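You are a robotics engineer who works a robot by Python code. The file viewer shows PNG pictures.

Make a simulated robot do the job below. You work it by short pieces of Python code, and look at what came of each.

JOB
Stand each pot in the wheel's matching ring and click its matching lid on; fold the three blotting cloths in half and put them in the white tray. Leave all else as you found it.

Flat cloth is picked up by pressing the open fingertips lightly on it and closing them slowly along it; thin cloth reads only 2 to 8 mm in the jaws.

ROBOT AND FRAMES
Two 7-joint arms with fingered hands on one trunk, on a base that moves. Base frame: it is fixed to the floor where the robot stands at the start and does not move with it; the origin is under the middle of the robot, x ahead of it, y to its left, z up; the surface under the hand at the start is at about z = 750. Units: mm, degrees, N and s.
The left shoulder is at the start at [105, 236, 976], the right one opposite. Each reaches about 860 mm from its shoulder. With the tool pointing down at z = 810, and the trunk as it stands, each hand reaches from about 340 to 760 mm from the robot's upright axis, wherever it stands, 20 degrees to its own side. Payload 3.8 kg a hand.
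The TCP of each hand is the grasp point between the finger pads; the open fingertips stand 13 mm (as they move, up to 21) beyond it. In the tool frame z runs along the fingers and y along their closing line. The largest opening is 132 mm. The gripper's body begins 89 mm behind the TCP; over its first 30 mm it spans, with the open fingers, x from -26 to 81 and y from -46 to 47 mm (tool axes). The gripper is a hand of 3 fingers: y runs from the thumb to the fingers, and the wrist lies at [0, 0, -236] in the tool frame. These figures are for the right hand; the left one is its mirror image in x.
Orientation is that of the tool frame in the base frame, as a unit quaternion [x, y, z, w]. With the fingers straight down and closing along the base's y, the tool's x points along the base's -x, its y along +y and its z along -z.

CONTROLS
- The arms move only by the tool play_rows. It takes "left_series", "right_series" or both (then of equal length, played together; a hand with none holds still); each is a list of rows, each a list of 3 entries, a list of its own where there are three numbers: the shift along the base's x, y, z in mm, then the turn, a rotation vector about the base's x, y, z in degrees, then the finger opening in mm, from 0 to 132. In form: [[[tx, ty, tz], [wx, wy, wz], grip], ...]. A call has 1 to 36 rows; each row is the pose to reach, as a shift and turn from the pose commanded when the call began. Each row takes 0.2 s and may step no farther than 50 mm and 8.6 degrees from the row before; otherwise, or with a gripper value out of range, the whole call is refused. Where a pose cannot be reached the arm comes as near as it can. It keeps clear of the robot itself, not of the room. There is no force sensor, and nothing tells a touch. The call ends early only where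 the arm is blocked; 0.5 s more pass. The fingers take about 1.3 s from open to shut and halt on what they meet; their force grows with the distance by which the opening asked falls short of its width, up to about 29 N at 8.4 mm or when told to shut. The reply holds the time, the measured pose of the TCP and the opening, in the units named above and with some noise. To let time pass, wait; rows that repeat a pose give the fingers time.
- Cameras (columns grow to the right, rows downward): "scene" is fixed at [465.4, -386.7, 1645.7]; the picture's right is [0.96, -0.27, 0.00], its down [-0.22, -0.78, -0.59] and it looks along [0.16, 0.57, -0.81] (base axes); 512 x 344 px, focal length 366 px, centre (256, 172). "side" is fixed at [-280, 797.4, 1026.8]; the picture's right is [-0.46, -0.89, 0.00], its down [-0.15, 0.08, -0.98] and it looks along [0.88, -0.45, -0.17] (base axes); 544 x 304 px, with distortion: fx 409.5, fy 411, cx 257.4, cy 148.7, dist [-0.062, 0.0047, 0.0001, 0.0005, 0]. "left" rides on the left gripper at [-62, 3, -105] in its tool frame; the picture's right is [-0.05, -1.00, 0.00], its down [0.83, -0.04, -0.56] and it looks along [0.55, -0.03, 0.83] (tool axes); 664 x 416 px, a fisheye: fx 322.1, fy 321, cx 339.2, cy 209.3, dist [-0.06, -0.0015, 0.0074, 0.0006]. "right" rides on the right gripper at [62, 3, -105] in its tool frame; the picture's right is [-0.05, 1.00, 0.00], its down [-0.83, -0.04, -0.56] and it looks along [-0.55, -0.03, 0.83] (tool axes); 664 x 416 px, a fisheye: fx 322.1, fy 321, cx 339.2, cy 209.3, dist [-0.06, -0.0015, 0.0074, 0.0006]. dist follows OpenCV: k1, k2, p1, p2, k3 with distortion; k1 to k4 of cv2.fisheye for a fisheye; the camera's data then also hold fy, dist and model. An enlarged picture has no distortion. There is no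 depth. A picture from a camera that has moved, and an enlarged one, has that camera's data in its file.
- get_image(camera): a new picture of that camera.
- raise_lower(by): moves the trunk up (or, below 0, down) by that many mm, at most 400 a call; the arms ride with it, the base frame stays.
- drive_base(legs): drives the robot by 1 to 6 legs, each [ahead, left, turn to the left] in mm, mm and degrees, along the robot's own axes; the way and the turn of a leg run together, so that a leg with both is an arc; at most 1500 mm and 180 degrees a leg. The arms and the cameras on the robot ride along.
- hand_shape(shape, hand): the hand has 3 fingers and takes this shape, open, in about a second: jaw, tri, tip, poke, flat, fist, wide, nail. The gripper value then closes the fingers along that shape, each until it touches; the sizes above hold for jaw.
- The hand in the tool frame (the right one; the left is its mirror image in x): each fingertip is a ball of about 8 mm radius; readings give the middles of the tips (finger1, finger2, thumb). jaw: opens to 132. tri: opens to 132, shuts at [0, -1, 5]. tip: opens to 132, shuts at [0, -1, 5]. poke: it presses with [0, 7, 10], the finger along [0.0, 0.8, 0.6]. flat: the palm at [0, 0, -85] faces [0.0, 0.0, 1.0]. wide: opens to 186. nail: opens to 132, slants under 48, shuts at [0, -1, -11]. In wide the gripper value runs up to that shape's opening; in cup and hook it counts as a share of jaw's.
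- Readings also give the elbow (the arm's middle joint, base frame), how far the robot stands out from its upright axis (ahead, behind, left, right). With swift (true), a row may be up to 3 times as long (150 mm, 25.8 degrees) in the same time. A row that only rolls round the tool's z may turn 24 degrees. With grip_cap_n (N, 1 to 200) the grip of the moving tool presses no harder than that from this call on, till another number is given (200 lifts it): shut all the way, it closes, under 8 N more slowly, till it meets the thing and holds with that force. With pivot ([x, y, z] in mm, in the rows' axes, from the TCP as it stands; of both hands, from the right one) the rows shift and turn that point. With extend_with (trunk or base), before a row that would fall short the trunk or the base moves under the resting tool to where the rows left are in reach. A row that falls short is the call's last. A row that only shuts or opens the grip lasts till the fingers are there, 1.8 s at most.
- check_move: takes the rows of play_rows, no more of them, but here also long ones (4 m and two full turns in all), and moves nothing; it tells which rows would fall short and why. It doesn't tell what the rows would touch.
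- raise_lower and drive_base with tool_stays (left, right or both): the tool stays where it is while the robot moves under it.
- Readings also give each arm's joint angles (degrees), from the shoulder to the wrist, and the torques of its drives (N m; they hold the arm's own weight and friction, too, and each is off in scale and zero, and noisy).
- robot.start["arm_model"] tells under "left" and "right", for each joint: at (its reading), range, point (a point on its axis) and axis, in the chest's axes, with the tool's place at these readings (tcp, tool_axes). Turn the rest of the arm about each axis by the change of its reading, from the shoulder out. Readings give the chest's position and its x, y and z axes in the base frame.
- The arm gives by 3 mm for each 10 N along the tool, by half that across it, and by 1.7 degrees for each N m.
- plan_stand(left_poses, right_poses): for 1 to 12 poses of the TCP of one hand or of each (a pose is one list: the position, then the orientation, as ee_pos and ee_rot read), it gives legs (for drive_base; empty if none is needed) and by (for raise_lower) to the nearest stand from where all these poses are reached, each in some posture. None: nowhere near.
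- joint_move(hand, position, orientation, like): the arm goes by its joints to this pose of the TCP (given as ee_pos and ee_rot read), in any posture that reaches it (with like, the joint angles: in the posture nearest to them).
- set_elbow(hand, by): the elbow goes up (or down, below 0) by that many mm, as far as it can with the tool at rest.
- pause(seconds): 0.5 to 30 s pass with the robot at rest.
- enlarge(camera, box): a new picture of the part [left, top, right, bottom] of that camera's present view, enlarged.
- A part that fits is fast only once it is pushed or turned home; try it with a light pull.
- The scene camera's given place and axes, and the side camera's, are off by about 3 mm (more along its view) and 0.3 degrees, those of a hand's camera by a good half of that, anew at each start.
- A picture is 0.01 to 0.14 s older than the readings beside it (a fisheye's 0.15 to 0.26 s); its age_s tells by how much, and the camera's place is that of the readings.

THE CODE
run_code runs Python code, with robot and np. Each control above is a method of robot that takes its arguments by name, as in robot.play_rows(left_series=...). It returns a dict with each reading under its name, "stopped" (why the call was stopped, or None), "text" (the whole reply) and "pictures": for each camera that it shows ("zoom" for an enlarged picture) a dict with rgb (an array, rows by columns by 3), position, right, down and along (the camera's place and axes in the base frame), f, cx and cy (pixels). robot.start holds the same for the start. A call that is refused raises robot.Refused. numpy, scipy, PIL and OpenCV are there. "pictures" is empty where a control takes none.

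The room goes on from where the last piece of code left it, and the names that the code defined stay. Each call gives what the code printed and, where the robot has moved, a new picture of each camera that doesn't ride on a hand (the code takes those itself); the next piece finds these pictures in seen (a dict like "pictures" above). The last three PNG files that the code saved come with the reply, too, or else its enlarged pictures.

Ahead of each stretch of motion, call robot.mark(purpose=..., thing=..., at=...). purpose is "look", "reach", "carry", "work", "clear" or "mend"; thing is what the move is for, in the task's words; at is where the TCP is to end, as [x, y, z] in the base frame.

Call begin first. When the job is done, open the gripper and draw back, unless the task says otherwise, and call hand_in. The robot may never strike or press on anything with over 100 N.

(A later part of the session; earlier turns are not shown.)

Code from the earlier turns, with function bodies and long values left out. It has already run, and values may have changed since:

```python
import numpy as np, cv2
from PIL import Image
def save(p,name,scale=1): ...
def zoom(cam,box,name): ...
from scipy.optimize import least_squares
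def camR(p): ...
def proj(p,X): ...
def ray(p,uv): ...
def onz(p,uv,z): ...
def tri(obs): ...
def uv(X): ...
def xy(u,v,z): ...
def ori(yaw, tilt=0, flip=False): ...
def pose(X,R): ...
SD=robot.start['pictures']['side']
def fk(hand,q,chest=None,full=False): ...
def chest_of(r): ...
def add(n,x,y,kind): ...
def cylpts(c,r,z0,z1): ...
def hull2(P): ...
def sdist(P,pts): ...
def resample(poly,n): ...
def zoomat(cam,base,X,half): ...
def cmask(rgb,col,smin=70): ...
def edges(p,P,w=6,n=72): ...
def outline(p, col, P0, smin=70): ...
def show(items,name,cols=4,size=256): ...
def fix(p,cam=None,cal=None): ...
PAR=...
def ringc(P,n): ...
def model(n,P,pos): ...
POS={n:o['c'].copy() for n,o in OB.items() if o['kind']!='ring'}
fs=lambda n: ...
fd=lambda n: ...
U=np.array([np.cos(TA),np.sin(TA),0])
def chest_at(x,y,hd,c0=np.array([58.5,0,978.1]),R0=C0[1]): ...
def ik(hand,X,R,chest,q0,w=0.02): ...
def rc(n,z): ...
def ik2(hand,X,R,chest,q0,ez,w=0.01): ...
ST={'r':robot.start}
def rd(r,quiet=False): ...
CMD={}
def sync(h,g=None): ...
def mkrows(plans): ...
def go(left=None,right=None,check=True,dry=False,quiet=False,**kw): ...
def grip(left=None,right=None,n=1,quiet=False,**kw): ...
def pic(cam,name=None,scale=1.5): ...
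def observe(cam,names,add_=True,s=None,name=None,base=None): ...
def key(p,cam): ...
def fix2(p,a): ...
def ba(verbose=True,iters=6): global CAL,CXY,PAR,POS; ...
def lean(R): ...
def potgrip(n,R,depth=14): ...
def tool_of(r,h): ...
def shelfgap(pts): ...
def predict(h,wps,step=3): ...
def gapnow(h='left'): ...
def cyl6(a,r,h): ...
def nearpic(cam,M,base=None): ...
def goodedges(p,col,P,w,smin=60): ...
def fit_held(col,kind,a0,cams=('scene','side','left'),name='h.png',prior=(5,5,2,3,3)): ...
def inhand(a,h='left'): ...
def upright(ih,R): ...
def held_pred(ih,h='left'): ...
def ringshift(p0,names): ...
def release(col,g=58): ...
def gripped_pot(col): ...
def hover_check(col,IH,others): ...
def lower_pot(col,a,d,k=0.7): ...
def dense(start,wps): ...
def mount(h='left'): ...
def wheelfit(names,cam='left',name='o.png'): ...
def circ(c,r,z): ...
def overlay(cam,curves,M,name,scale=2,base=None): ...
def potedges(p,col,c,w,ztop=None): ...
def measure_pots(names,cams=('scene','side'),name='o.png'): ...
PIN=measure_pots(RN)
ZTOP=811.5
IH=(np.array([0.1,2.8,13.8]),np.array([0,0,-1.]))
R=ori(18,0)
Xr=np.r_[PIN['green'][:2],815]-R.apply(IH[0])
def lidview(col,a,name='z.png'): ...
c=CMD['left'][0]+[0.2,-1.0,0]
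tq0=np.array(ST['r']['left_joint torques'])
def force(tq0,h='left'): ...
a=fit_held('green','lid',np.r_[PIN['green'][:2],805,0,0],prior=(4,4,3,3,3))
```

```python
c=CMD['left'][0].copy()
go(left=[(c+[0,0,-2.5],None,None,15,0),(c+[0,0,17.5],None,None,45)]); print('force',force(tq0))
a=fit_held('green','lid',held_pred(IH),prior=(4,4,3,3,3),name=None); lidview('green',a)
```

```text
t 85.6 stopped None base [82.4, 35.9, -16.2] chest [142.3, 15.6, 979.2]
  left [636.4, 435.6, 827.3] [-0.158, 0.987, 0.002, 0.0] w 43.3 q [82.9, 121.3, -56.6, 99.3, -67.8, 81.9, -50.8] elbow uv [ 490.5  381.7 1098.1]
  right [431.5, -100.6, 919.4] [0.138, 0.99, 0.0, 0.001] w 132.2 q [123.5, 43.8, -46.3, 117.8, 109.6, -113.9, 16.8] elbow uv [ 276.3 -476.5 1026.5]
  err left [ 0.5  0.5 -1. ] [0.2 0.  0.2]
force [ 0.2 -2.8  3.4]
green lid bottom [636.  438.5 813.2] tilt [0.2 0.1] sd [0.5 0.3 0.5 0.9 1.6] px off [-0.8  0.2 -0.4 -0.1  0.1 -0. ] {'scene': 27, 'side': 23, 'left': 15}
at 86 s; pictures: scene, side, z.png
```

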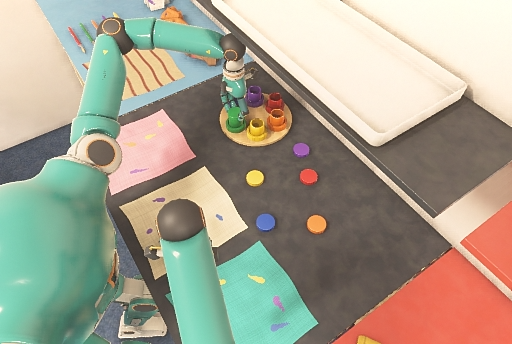

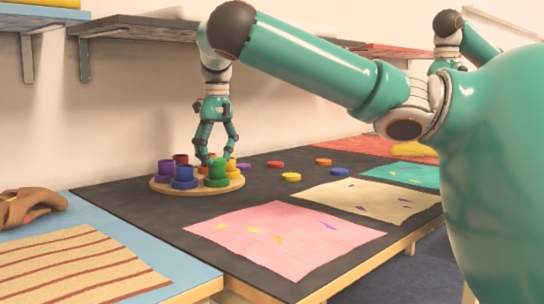

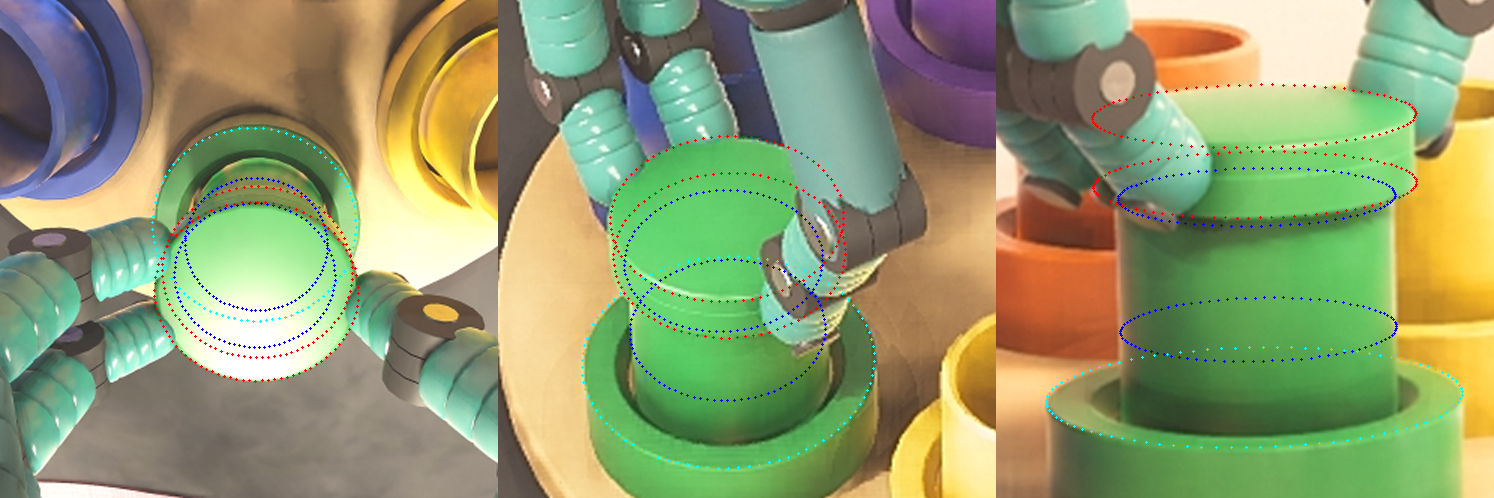

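```python
def rawview(col,name='z.png'):
    c=PIN[col][:2]; M=cylpts(c,30,775,830)
    i1=overlay('left',[],M,None,1.5); i2=overlay('scene',[],M,None,2.5); i3=overlay('side',[],M,None,2.5)
    cr=lambda im:im[im.shape[0]//2-249:im.shape[0]//2+249,im.shape[1]//2-249:im.shape[1]//2+249]
    Image.fromarray(np.hstack([cr(i1),cr(i2),cr(i3)])).save(name)
rawview('green')
```

```text
at 86 s; pictures: z.png
```

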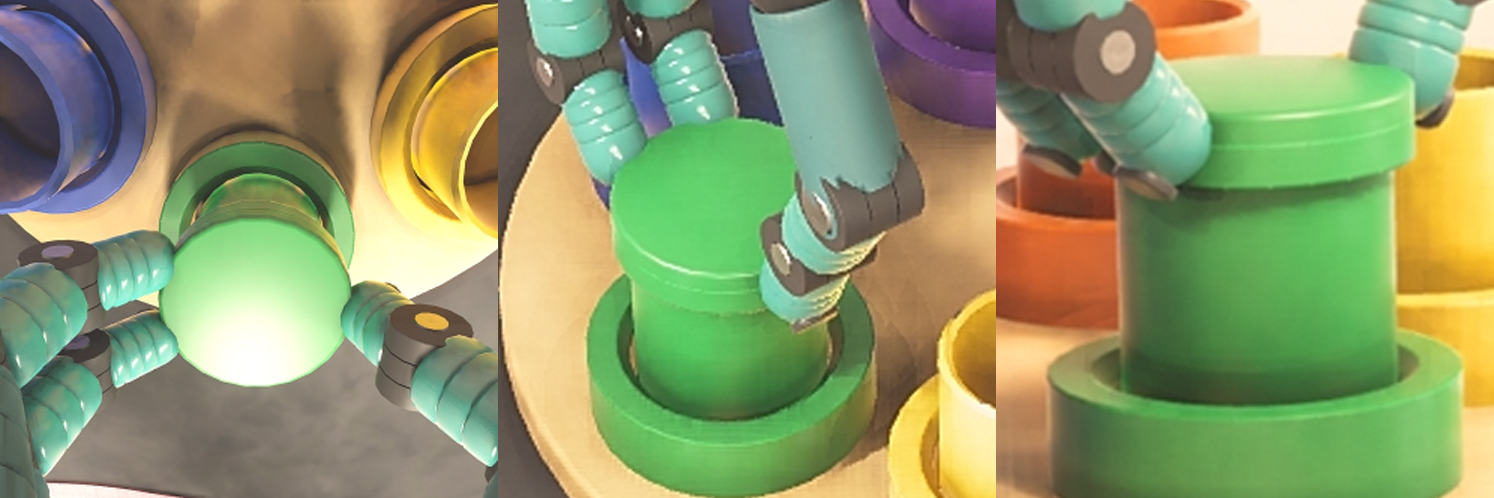

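```python
def setback(col):
    tp,_=tool_of(ST['r'],'left'); c=CMD['left'][0]
    go(left=[(np.r_[c[:2],c[2]-(tp[2]-ZSEAT)-0.5],None,None,45)],quiet=True); print('set',ST['r']['left_ee_pos'],np.array(ST['r']['left_ee_pos'])-CMD['left'][0])
    release(col+' lid',60)
ZSEAT=818.3
CMD['left'][0]=CMD['left'][0]
setback('green')
def tolid(col,yaw,via=None):
    c=CMD['left'][0].copy(); R=ori(yaw,0); X=np.r_[POS[col+' lid'],763.6]
    robot.mark(purpose='reach',thing=col+' lid',at=X.tolist())
    d=X[:2]-c[:2]; L=np.linalg.norm(d); d/=L
    wps=[(np.r_[c[:2],834],None,None,90,6)]+(via or [])+[(np.r_[X[:2]-d*min(40,0.2*L),830],R,70,220,35),(X+[0,0,26],None,None,140,10),(X+[0,0,12],None,None,80)]
    predict('left',wps,4); go(left=wps); gapnow()
    p=pic('left','l.png'); o=observe('left',[col+' lid'],name='o.png',base=p); return o
o=tolid('red',10)
```

```text
set [635.8, 435.8, 820.3] [-0.1  0.7  1.5]
[738.5 219.9 818.8] [ 82. 121. -58. 100. -68.  80. -52.] 0.0 elbow [ 490.1  381.1 1096.7] gap 26
[758.3 142.3 832.8] [ 88. 107. -50.  96. -76.  92. -43.] 0.0 elbow [ 544.2  350.4 1053.2] gap 15
[799.6 -19.1 828.2] [105.  77. -53.  77. -90. 103. -39.] 0.0 elbow [624.3 213.9 998.4] gap 19
[812.3 -69.  776.9] [105.  67. -56.  68. -95.  98. -40.] 0.0 elbow [632.2 166.4 973.8] gap 71
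[812.3 -69.  775.6] [105.  67. -56.  68. -95.  98. -40.] 0.0 elbow [632.2 166.5 973.2] gap 72
t 90.6 stopped None base [82.4, 35.9, -16.2] chest [142.2, 15.4, 979.2]
  left [794.1, 181.5, 775.5] [-0.088, 0.996, 0.002, -0.001] w 68.5 q [104.5, 66.6, -55.1, 68.0, -95.9, 98.7, -39.4] elbow uv [631.2 164.7 970.9]
  right [431.4, -100.7, 919.2] [0.138, 0.99, 0.0, 0.001] w 132.2 q [123.5, 43.8, -46.3, 117.8, 109.6, -113.9, 16.8] elbow uv [ 276.3 -476.5 1026.5]
  err left [-0.4 -1.1 -0.1] [0.2 0.1 0.1]
shelf gap 71.8
red lid shift [-0.1  0.7] med 1.23 70
at 91 s; pictures: scene, side, l.png, o.png
```

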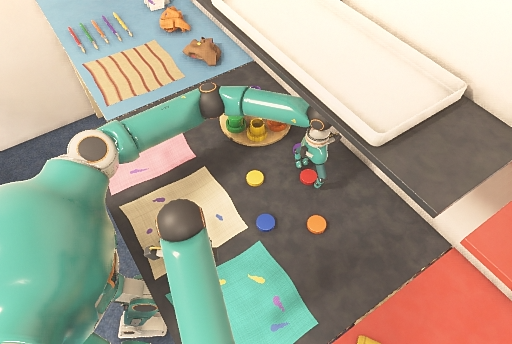

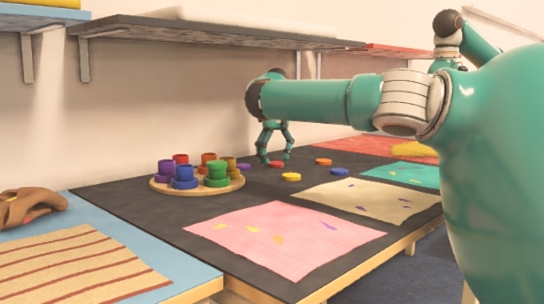

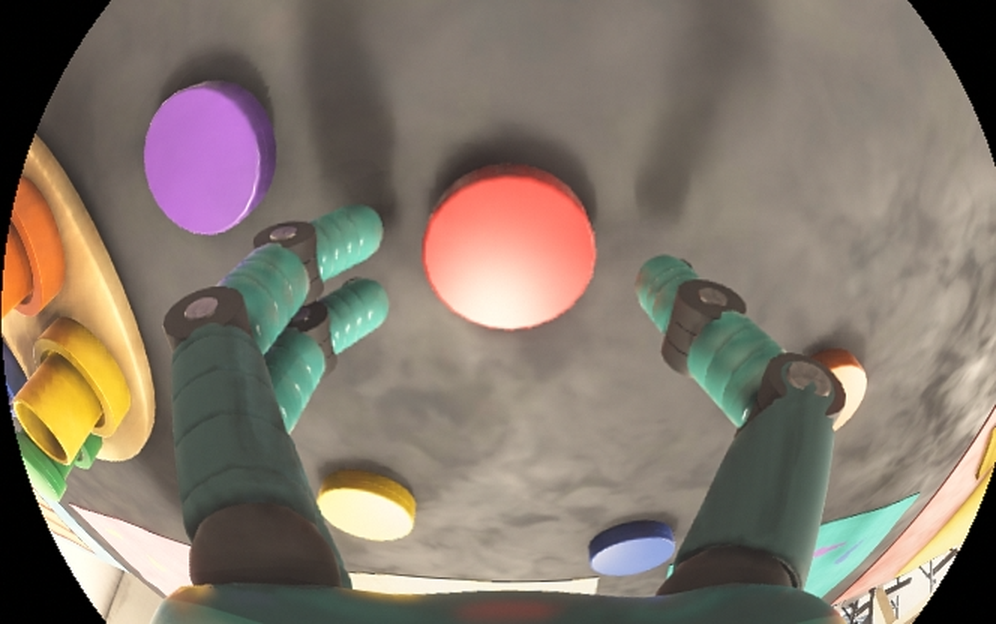

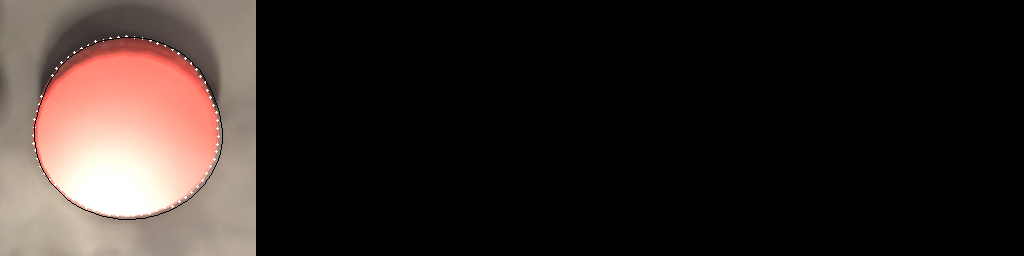

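```python
def griplid(col,o):
    tp,tR=tool_of(ST['r'],'left'); sh=o[0]['shift'] if o and np.linalg.norm(o[0]['shift'])<4 else np.zeros(2)
    tgt=np.r_[POS[col+' lid']+0.6*sh,763.5]-tR.apply([0,1.,0])
    go(left=[(CMD['left'][0]+tgt-tp,None,64,50)],quiet=True); print('down',ST['r']['left_ee_pos'])
    grip(left=0,grip_cap_n=200,quiet=True); print('t',ST['r']['time'],'width',ST['r']['left_width'],ST['r']['left_fingertips'],ST['r']['left_ee_pos'])
    p=pic('left','l.png'); a=fit_held(col,'lid',np.r_[POS[col+' lid']+tR.apply([0,1.5,0])[:2],PAR['zt'],0,0],prior=(4,4,1,2,2)); ih=inhand(a); print(ih[0]); return a,ih
a,IH=griplid('red',o)
```

```text
down [794.2, 182.1, 764.9]
t 92.9 width 45.9 [[-12.1, 33.1, 5.7], [12.2, 33.1, 6.1], [-0.5, -30.7, 4.1]] [793.9, 183.6, 764.7]
red lid bottom [794.1 186.6 749.6] tilt [-0.1 -0.6] sd [0.3 0.3 0.4 0.6 0.5] px off [ 0.2  1.4  1.   0.2 -0.3 -0. ] {'scene': 77, 'side': 51, 'left': 67}
[-0.7  2.8 15.1]
at 93 s; pictures: scene, side, l.png, h.png
```

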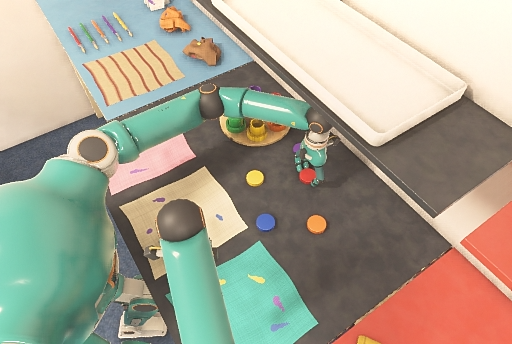

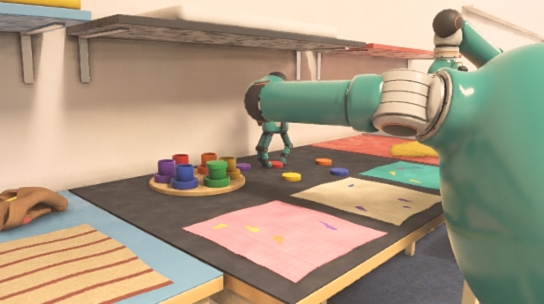

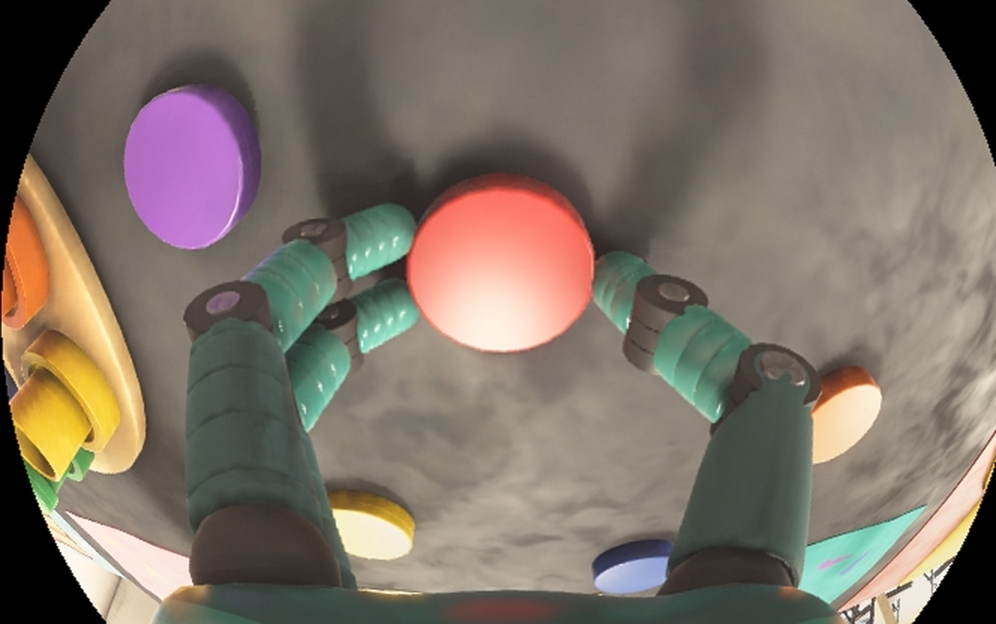

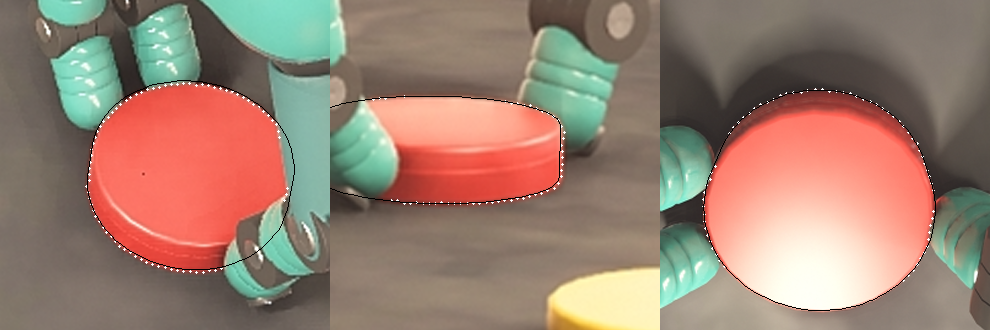

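```python
def carrylid(col,IH,yaw,via=None,zc=820.):
    R=ori(yaw,0); c=CMD['left'][0].copy(); Xr=np.r_[PIN[col][:2],815]-R.apply(IH[0]); z=zc+IH[0][2]
    robot.mark(purpose='carry',thing=col+' lid',at=(Xr-[0,0,10]).tolist())
    d=Xr[:2]-c[:2]; L=np.linalg.norm(d); d/=L
    wps=[(c+[0,0,6],None,None,20,1),(np.r_[c[:2]+d*min(25,.1*L),z],None,None,130,25)]+[(np.r_[w[:2],z],None,None,200,35) for w in (via or [])]+[(np.r_[Xr[:2],z],R,None,200,4),(Xr,None,None,50)]
    predict('left',wps,4); go(left=wps); gapnow(); print('width',ST['r']['left_width'])
    p=pic('left','l.png'); a=fit_held(col,'lid',held_pred((IH[0],np.array([0,0,-1.]))),prior=(4,4,3,3,3),name=None); print('to pot',PIN[col][:2]-a[:2]); lidview(col,a); return a
a=carrylid('red',IH,18)
```

```text
[813.  -68.6 763.6] [103.  67. -55.  68. -96.  97. -40.] 0.0 elbow [631.7 166.7 965.4] gap 84
[818.5 -48.7 820.7] [108.  70. -54.  67. -94. 103. -42.] 0.0 elbow [631.  174.8 991.4] gap 27
[857.5  90.3 835.1] [103.  84. -52.  63. -91. 103. -55.] 0.0 elbow [ 612.7  249.8 1007.4] gap 13
[892.9 216.9 835. ] [102.  88. -53.  45. -93. 101. -74.] 0.0 elbow [ 604.1  269.6 1014.6] gap 13
[893.8 220.  830.1] [101.  88. -53.  44. -93. 101. -74.] 0.0 elbow [ 603.9  270.4 1012.8] gap 18
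t 96.0 stopped None base [82.4, 35.9, -16.2] chest [142.3, 15.4, 979.2]
  left [783.3, 480.6, 831.3] [-0.155, 0.988, -0.001, 0.001] w 44.1 q [100.2, 87.8, -51.7, 44.9, -93.2, 101.0, -73.7] elbow uv [ 603.2  272.2 1013.8]
  right [431.5, -100.8, 919.2] [0.138, 0.99, 0.0, 0.001] w 132.2 q [123.5, 43.8, -46.3, 117.8, 109.6, -113.9, 16.8] elbow uv [ 276.3 -476.5 1026.5]
  err left [-0.5 -2.1  1.2] [-0.1 -0.1 -0.2]
shelf gap 16.2
width 44.1
red lid bottom [782.7 485.3 817.1] tilt [-0.4 -1.2] sd [0.5 0.4 0.5 1.4 1.1] px off [ 1.9  1.  -0.7  0.1 -0.2  0.2] {'scene': 51, 'side': 22, 'left': 26}
to pot [0.9 0.2]
at 96 s; pictures: scene, side, l.png, z.png
```

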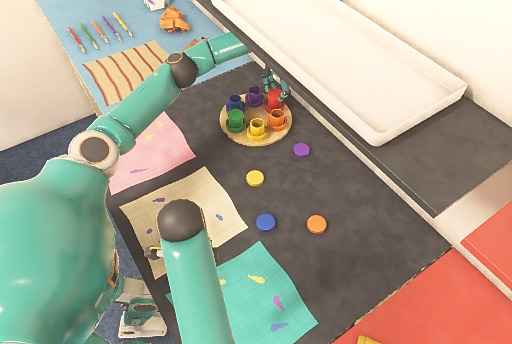

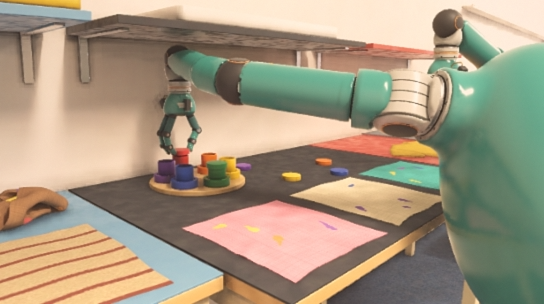

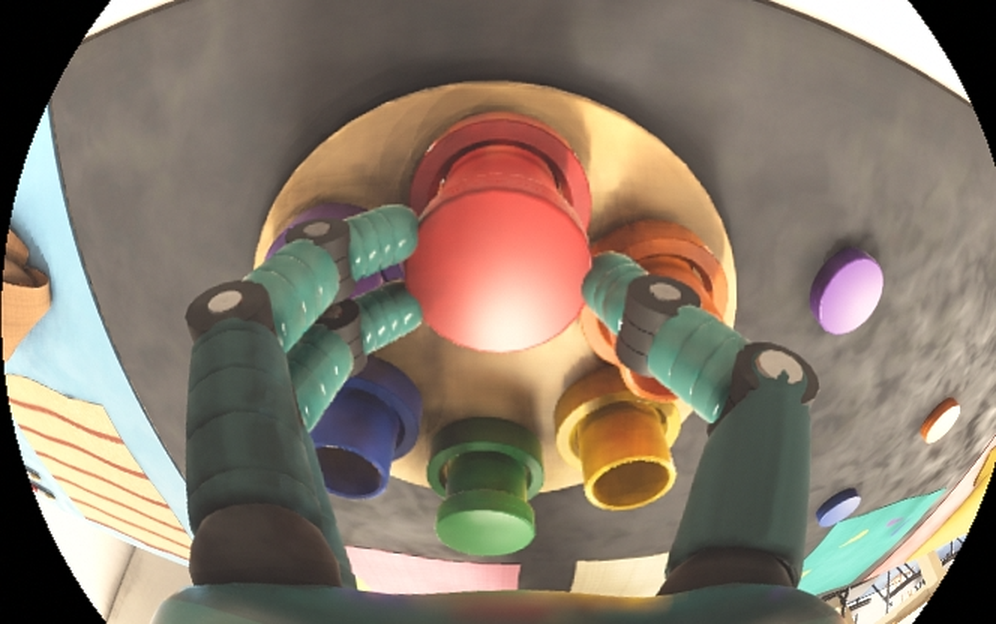

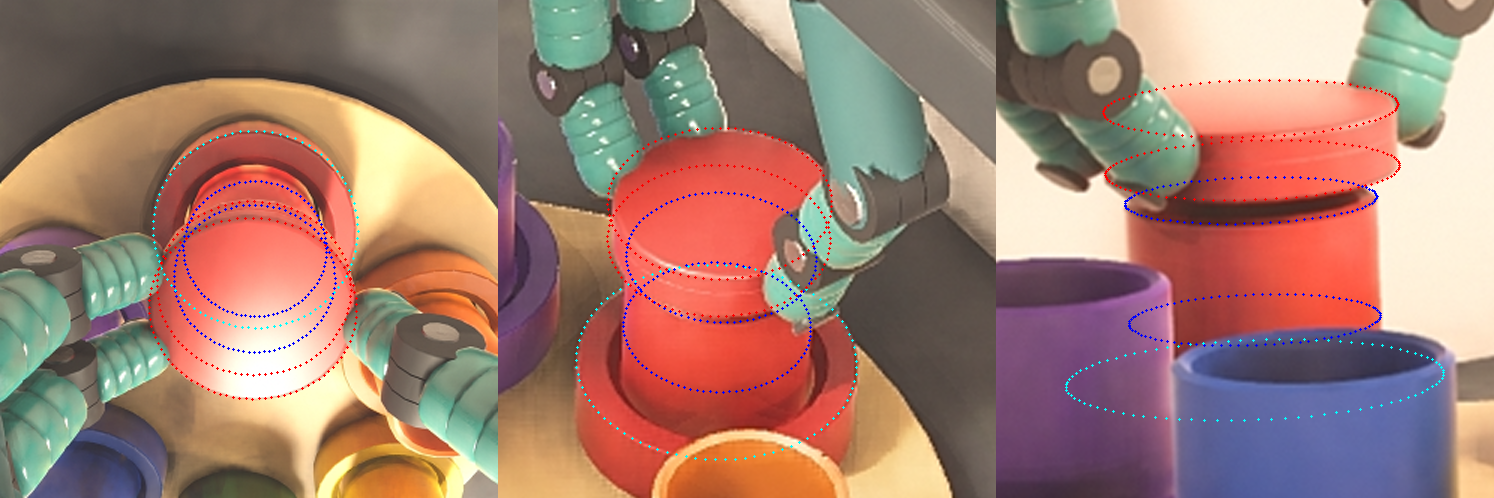

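```python
def setlid(col,a,d):
    global IH,tq0
    tp,tR=tool_of(ST['r'],'left'); IH=(inhand(a)[0],np.array([0,0,-1.])); tq0=np.array(ST['r']['left_joint torques'])
    c=CMD['left'][0]+[d[0],d[1],0]; dz=a[2]-804.8
    go(left=[(c+[0,0,-1.5],None,None,20,0.7),(c+[0,0,-dz],None,None,22)],quiet=True); print('err',np.array(ST['r']['left_ee_pos'])-CMD['left'][0],'force',force(tq0))
    a=fit_held(col,'lid',held_pred(IH),prior=(4,4,3,3,3),name=None); print('to pot',PIN[col][:2]-a[:2]); lidview(col,a); return a
def presslid(col,a):
    global ZSEAT
    robot.mark(purpose='work',thing=col+' lid',at=(CMD['left'][0]+[0,0,-2]).tolist())
    go(left=[(CMD['left'][0]+[0,0,-10.5],None,None,18)],quiet=True); tp,_=tool_of(ST['r'],'left'); print('pressed: err',tp-CMD['left'][0],'force',force(tq0)); ZSEAT=tp[2]+0.8
    a=fit_held(col,'lid',np.r_[PIN[col][:2],805,0,0],prior=(4,4,3,3,3),name=None); lidview(col,a,'z0.png')
    go(left=[(np.r_[CMD['left'][0][:2],tp[2]+12],None,None,50)],quiet=True); print('pulled to',ST['r']['left_ee_pos'],'force',force(tq0)); gapnow()
    a=fit_held(col,'lid',held_pred(IH),prior=(4,4,3,3,3),name=None); rawview(col); return a
a=setlid('red',a,[0.5,0.1])
```

```text
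err [-0.5 -1.1  4.9] force [-1.6 -1.1 -7.9]
red lid bottom [782.4 485.4 809.5] tilt [-1.3  4.1] sd [0.5 0.3 0.5 1.2 1.3] px off [ 1.5  1.7 -1.5 -0.4 -0.   0.3] {'scene': 52, 'side': 18, 'left': 34}
to pot [1.2 0.1]
at 97 s; pictures: scene, side, z.png
```

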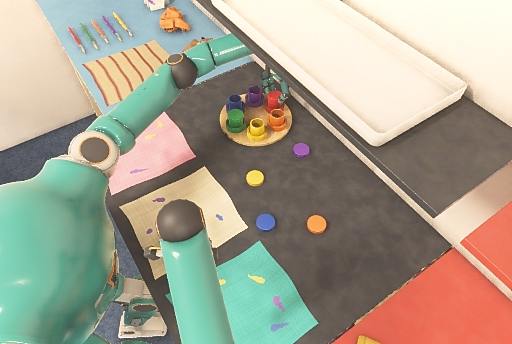

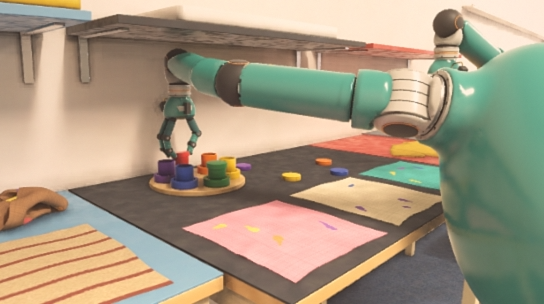

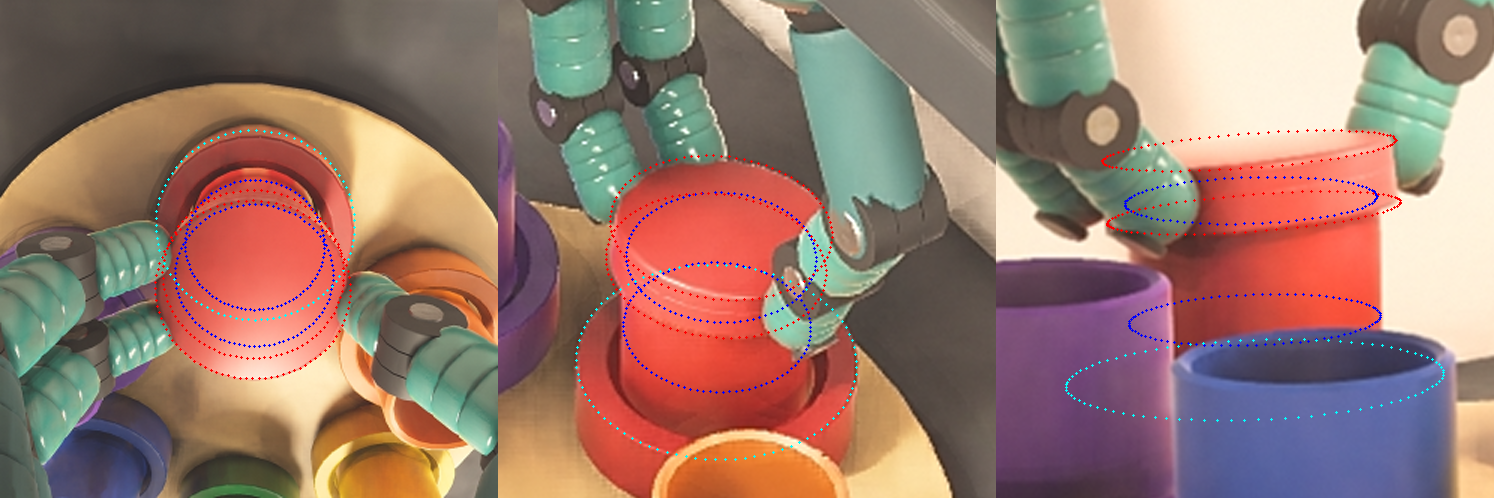

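```python
robot.mark(purpose='mend',thing='red lid',at=(CMD['left'][0]-2*U).tolist())
go(left=[(CMD['left'][0]-2.0*U+[0,0,1],None,None,10)],quiet=True); print('err',np.array(ST['r']['left_ee_pos'])-CMD['left'][0],'force',force(tq0),ST['r']['left_ee_pos'])
a=fit_held('red','lid',np.r_[a[:2],807,0,2],prior=(4,4,3,3,3),name=None); print('to pot',PIN['red'][:2]-a[:2]); lidview('red',a,'z0.png'); rawview('red')
```

```text
err [-1.1 -0.2  1.3] force [-0.4 -0.5 -1.6] [781.2, 482.0, 820.1]
red lid bottom [781.  485.1 806.4] tilt [-0.1  0. ] sd [0.5 0.3 0.5 1.5 1.3] px off [ 2.9  1.  -1.   0.5 -0.2  0.4] {'scene': 45, 'side': 21, 'left': 27}
to pot [2.6 0.5]
at 98 s; pictures: scene, side, z0.png, z.png
```

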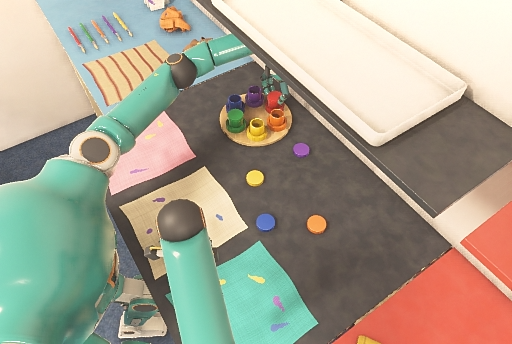

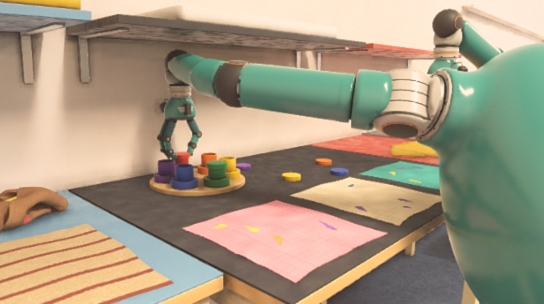

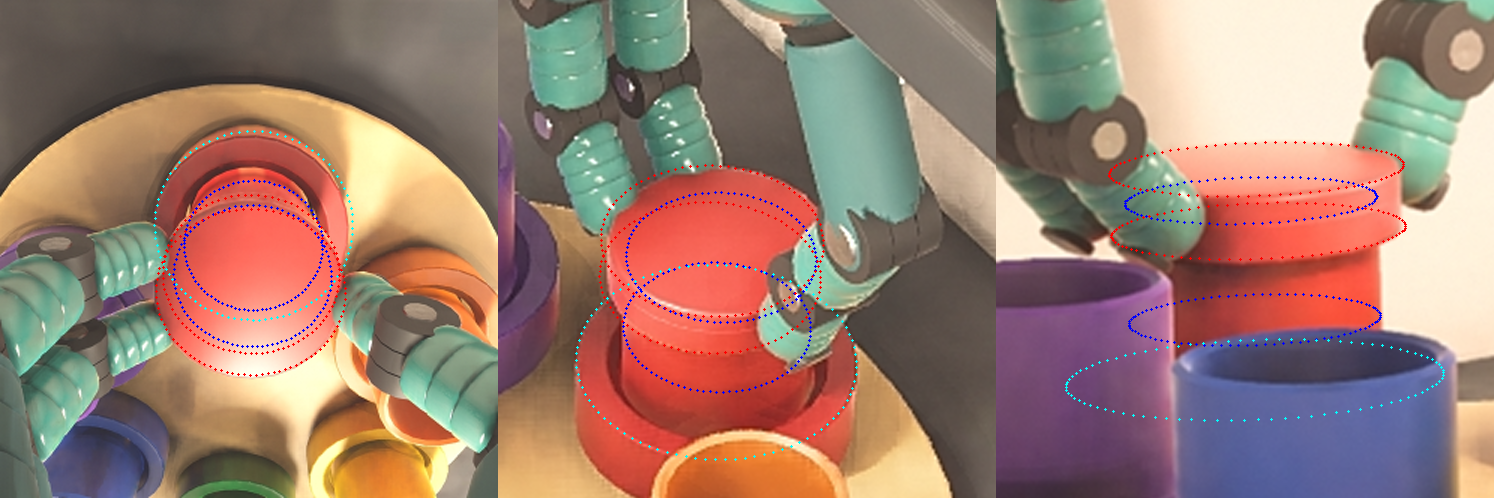

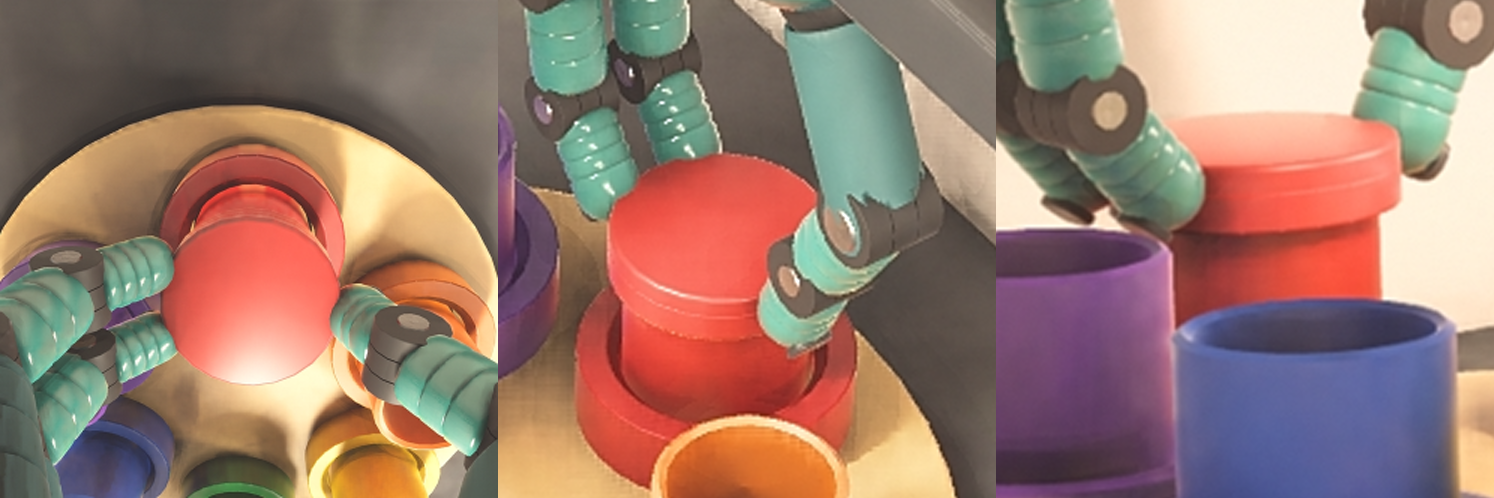

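```python
IH=(inhand(a)[0],np.array([0,0,-1.]))
a=presslid('red',a)
```

```text
pressed: err [ 0.6 -2.4  8.8] force [ -3.2  -1.1 -14.8]
red lid bottom [783.6 484.6 804. ] tilt [ 0.7 -0.7] sd [0.5 0.3 0.6 1.5 1.4] px off [-0.7  0.  -0.9 -0.8  0.1 -0. ] {'scene': 48, 'side': 20, 'left': 27}
pulled to [782.3, 481.1, 829.9] force [-0.6 -0.4  0.7]
shelf gap 18.9
red lid bottom [783.1 485.  814.3] tilt [-0.4 -1.8] sd [0.6 0.5 0.6 1.5 1.2] px off [-0.2  0.3 -0.7 -0.3  0.1 -0. ] {'scene': 51, 'side': 21, 'left': 17}
at 100 s; pictures: scene, side, z0.png, z.png
```

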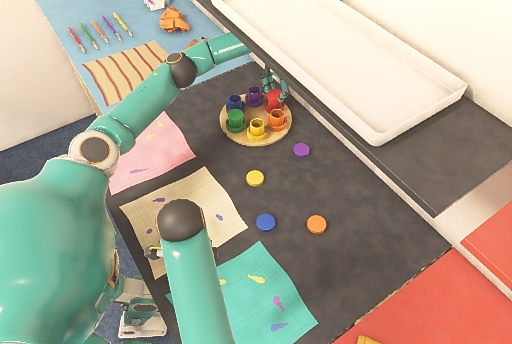

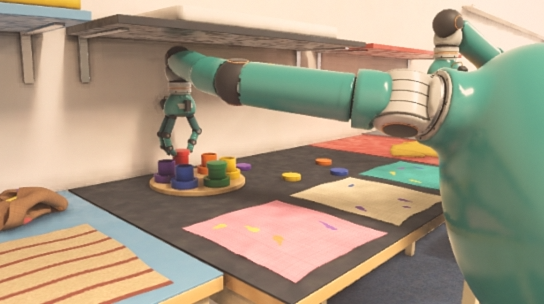

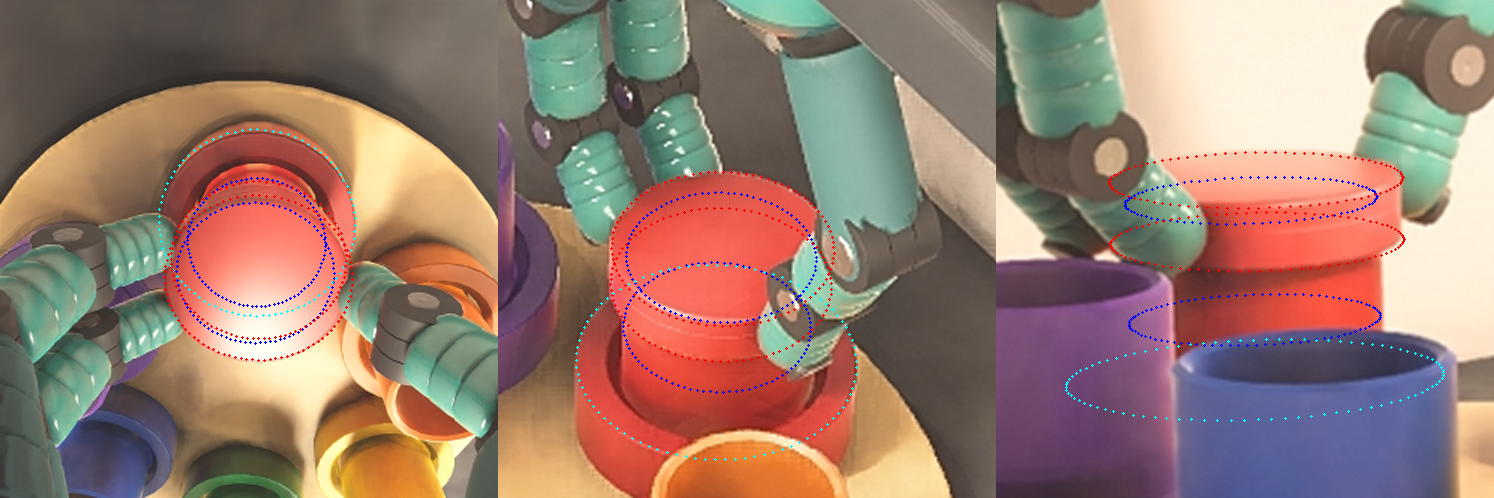

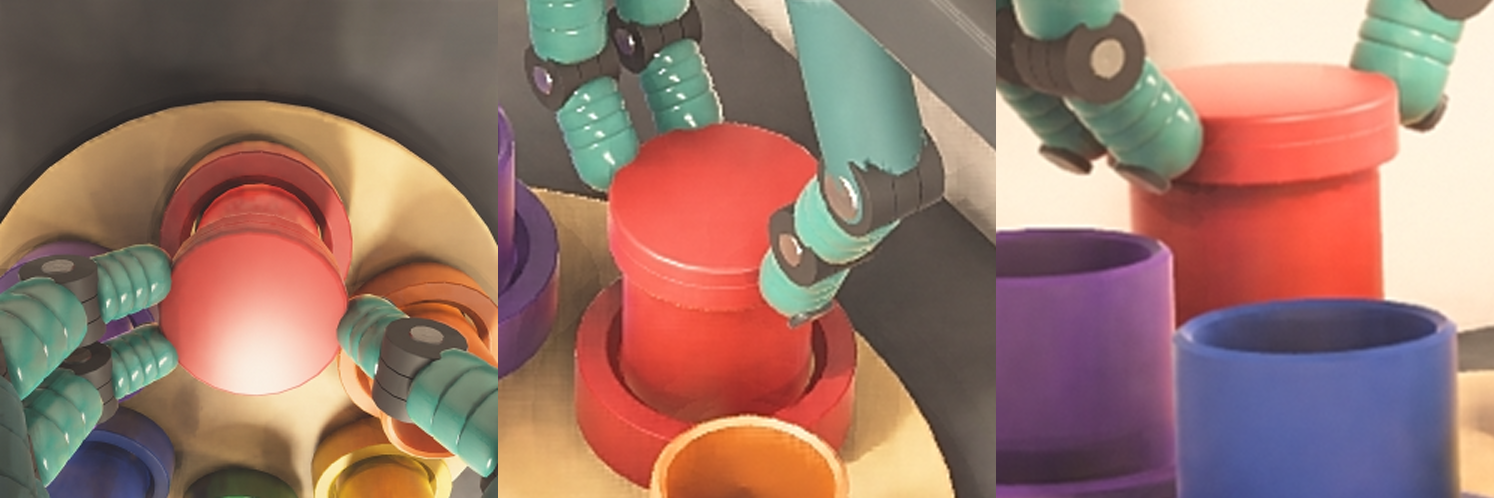

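```python
setback('red')
o=tolid('purple',12)
save(zoomat('side',SD,rc('green',790)+[40,20,0],58),'z.png',1.5)
```

```text
set [784.1, 481.1, 816.8] [ 1.8 -1.1  0.2]
[892.3 219.9 816.6] [ 98.  88. -51.  46. -92.  99. -73.] 0.0 elbow [ 602.2  275.6 1006.1] gap 31
[879.8 149.9 832.2] [101.  85. -51.  54. -93. 102. -65.] 0.0 elbow [ 608.6  260.1 1007.7] gap 15
[858.7  31.1 795. ] [102.  75. -52.  61. -95. 100. -52.] 0.0 elbow [624.9 211.3 983.9] gap 53
[857.8  25.8 775.6] [100.  74. -53.  62. -95.  98. -52.] 0.0 elbow [625.2 210.1 975.5] gap 72
t 104.5 stopped None base [82.4, 35.9, -16.2] chest [141.4, 16.2, 978.8]
  left [809.1, 285.8, 775.8] [-0.106, 0.994, 0.001, 0.001] w 69.7 q [100.9, 74.8, -54.5, 62.0, -94.0, 96.7, -51.1] elbow uv [627.4 211.6 980.6]
  right [431.0, -101.9, 919.4] [0.138, 0.99, 0.0, 0.001] w 132.2 q [123.3, 43.8, -46.4, 117.8, 109.5, -113.8, 16.8] elbow uv [ 276.3 -476.5 1026.5]
  err left [ 0.3 -1.   0.2] [ 0.1 -0.1  0.2]
shelf gap 73.7
purple lid shift [0.7 0.1] med 0.31 70
at 105 s; pictures: scene, side, l.png, o.png, z.png
```

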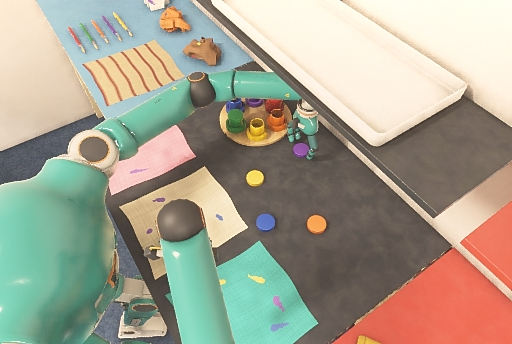

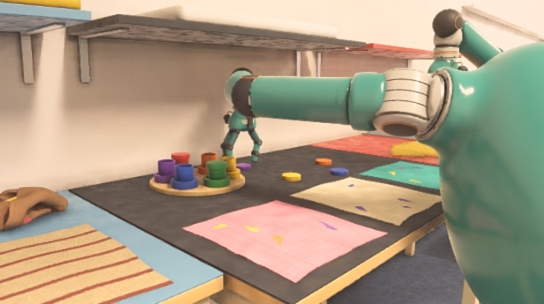

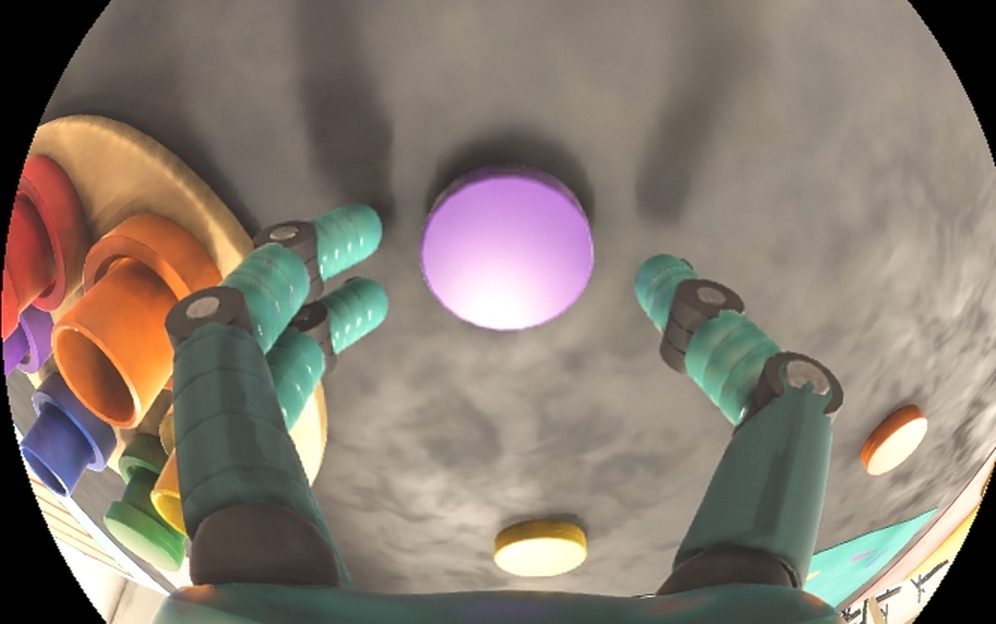

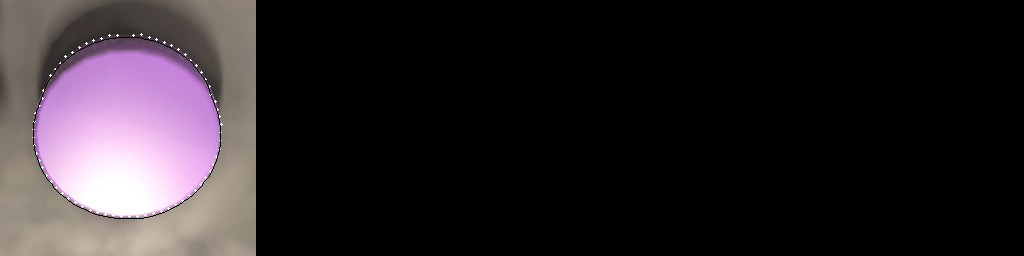

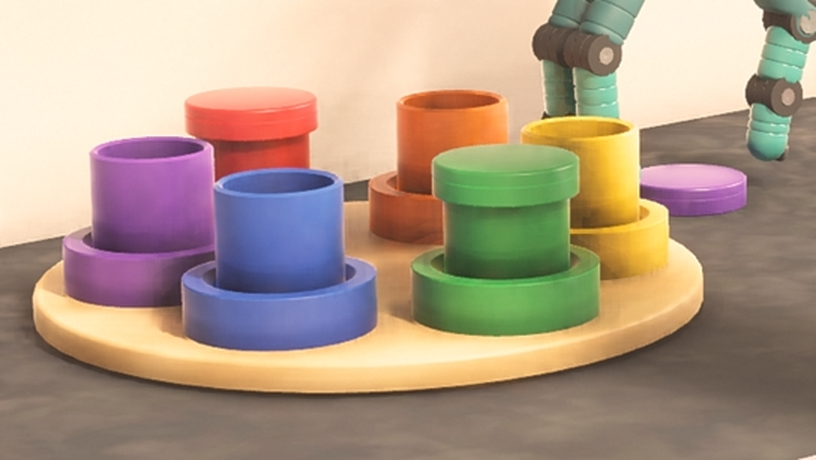

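```python
def align(col,a0,name='z.png'):
    r,h=PAR['lidr'],PAR['lidh']; a0=np.array(a0,float); c0=PIN[col][:2].copy(); cams=('scene','side','left'); M=cylpts(c0,30,785,830)
    ps={c:fix(nearpic(c,M),c) for c in cams}; x=np.r_[a0,c0,0,0,0]
    potM=lambda c:cylpts(c,PAR['potr'],765,ZTOP)
    for w in (8,5,3):
        EL={c:goodedges(ps[c],col,proj(ps[c],cyl6(x[:5],r,h)+(x[7:] if c=='left' else 0)),w,100 if col in('yellow','orange') and c!='left' else 60) for c in cams}
        EL={c:e[sdist(proj(ps[c],cylpts(x[5:7],PAR['potr']+1.2,770,ZTOP)),e)>0] if c!='left' and len(e) else e for c,e in EL.items()}
        EP={}
        for c in ('scene','side'):
            e=edges(ps[c],proj(ps[c],potM(x[5:7])),min(w,4),160)
            if len(e):
                ok=(sdist(proj(ps[c],cyl6(x[:5],r,h)),e)>3)&(sdist(proj(ps[c],cylpts(x[5:7],PAR['potr']+2.5,788 if c=='side' else 796,ZTOP)),e)<0)
                ax=proj(ps[c],[[*x[5:7],770],[*x[5:7],810]]); dd=ax[1]-ax[0]; dd/=np.linalg.norm(dd); lat=np.abs((e-ax[0])@[dd[1],-dd[0]]); ok&=lat>0.9*np.percentile(lat,90)
                e=e[ok]
            EP[c]=e
        rb=lambda d:0.5*np.sign(d)*np.sqrt(np.log1p(d*d))
        def f(x):
            out=[(x[:5]-a0)/np.array([4,4,2,1.5,1.5]),(x[5:7]-c0)/0.6,x[7:]/np.array([1.5,1.5,1])]
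            for c in cams:
                if len(EL[c])>4: out.append(rb(sdist(proj(ps[c],cyl6(x[:5],r,h)+(x[7:] if c=='left' else 0)),EL[c])))
                if c in EP and len(EP[c])>2: out.append(rb(sdist(proj(ps[c],potM(x[5:7])),EP[c])))
            return np.concatenate(out)
        s=least_squares(f,x); x=s.x
    sd=np.sqrt(np.diag(np.linalg.inv(s.jac.T@s.jac))); d=x[5:7]-x[:2]
    print(col,'lid',x[:5],'pot',x[5:7],'was',c0,'left shift',x[7:],'sd',sd[:7],'-> move',np.round(d,2).tolist())
    ims=[]
    for c,k in (('scene',3.2),('side',3.2)):
        im=cv2.resize(np.ascontiguousarray(ps[c]['rgb']),None,fx=k,fy=k,interpolation=cv2.INTER_CUBIC); T=lambda q:tuple(np.round((q+.5)*k-.5).astype(int).tolist())
        for q in proj(ps[c],cyl6(x[:5],r,h)): cv2.circle(im,T(q),1,(0,0,0),-1)
        for q in proj(ps[c],np.vstack([circ(x[5:7],PAR['potr'],ZTOP),circ(x[5:7],PAR['potr'],792)])): cv2.circle(im,T(q),1,(0,255,255),-1)
        for q in list(EL[c])+list(EP[c]): cv2.circle(im,T(q),2,(255,255,255),-1)
        H,W=im.shape[:2]; ims.append(im[H//2-300:H//2+300,W//2-300:W//2+300])
    Image.fromarray(np.hstack(ims)).save(name); PIN[col][:2]=x[5:7]; return x[:5],d
def carrylid(col,IH,yaw,via=None,zc=820.):
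    R=ori(yaw,0); c=CMD['left'][0].copy(); Xr=np.r_[PIN[col][:2],814.5]-R.apply(IH[0]); z=zc+IH[0][2]
    robot.mark(purpose='carry',thing=col+' lid',at=(Xr-[0,0,10]).tolist())
    d=Xr[:2]-c[:2]; L=np.linalg.norm(d); d/=L
    wps=[(c+[0,0,6],None,None,20,1),(np.r_[c[:2]+d*min(20,.07*L),z],None,None,130,22)]+[(np.r_[w[:2],z],None,None,200,35) for w in (via or [])]+[(np.r_[Xr[:2],z],R,None,200,4),(Xr,None,None,50)]
    go(left=wps); gapnow(); print('width',ST['r']['left_width'])
    p=pic('left','l.png'); return align(col,held_pred((IH[0],np.array([0,0,-1.]))))
PIN.update(measure_pots(['purple','blue','orange'],name='o.png'))
a,IH=griplid('purple',o)
assert ST['r']['left_width']<48
a,d=carrylid('purple',IH,12,via=[xy(835,200,0)])
```

```text
purple [726.8 538.8 811.6] off ring [ 0.1 -0. ] sd [1.8 1.1 0.4] {'side': 24}
blue [651.9 514.9 811.7] off ring [-0.2 -0.9] sd [0.5 0.3 0.2] {'scene': 7, 'side': 47}
orange [766.2 408.9 811.6] off ring [-0.3 -0.6] sd [0.7 0.3 0.2] {'scene': 14, 'side': 57}
down [809.0, 286.0, 763.9]
t 107.0 width 47.7 [[-11.4, 32.8, 4.5], [12.5, 32.9, 5.1], [-0.5, -33.1, 3.8]] [808.7, 286.5, 764.2]
purple lid bottom [808.4 287.8 750. ] tilt [-0.4  0.1] sd [0.3 0.3 0.4 0.6 0.8] px off [-0.1  0.  -1.6  1.7  0.2  0.3] {'scene': 80, 'side': 40, 'left': 62}
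[ 0.   1.3 14.2]
t 110.2 stopped None base [82.4, 35.9, -16.2] chest [141.4, 16.2, 978.8]
  left [725.6, 538.0, 827.1] [-0.106, 0.994, 0.001, 0.001] w 43.2 q [85.8, 102.0, -51.0, 57.2, -80.3, 94.8, -80.5] elbow uv [ 559.   339.  1036.2]
  right [431.0, -101.9, 919.5] [0.138, 0.99, 0.0, 0.001] w 132.2 q [123.3, 43.8, -46.4, 117.8, 109.5, -113.8, 16.8] elbow uv [ 276.3 -476.5 1026.5]
  err left [-1.5  0.5 -1.6] [ 0.1 -0.1  0.2]
shelf gap 21.8
width 43.2
purple lid [725.9 539.2 812.2  -0.7  -0.3] pot [726.8 538.9] was [726.8 538.8] left shift [-1.9  0.8  0.2] sd [0.3 0.5 0.4 1.1 1.2 0.4 0.2] -> move [0.92, -0.33]
at 110 s; pictures: scene, side, h.png, l.png, z.png
```

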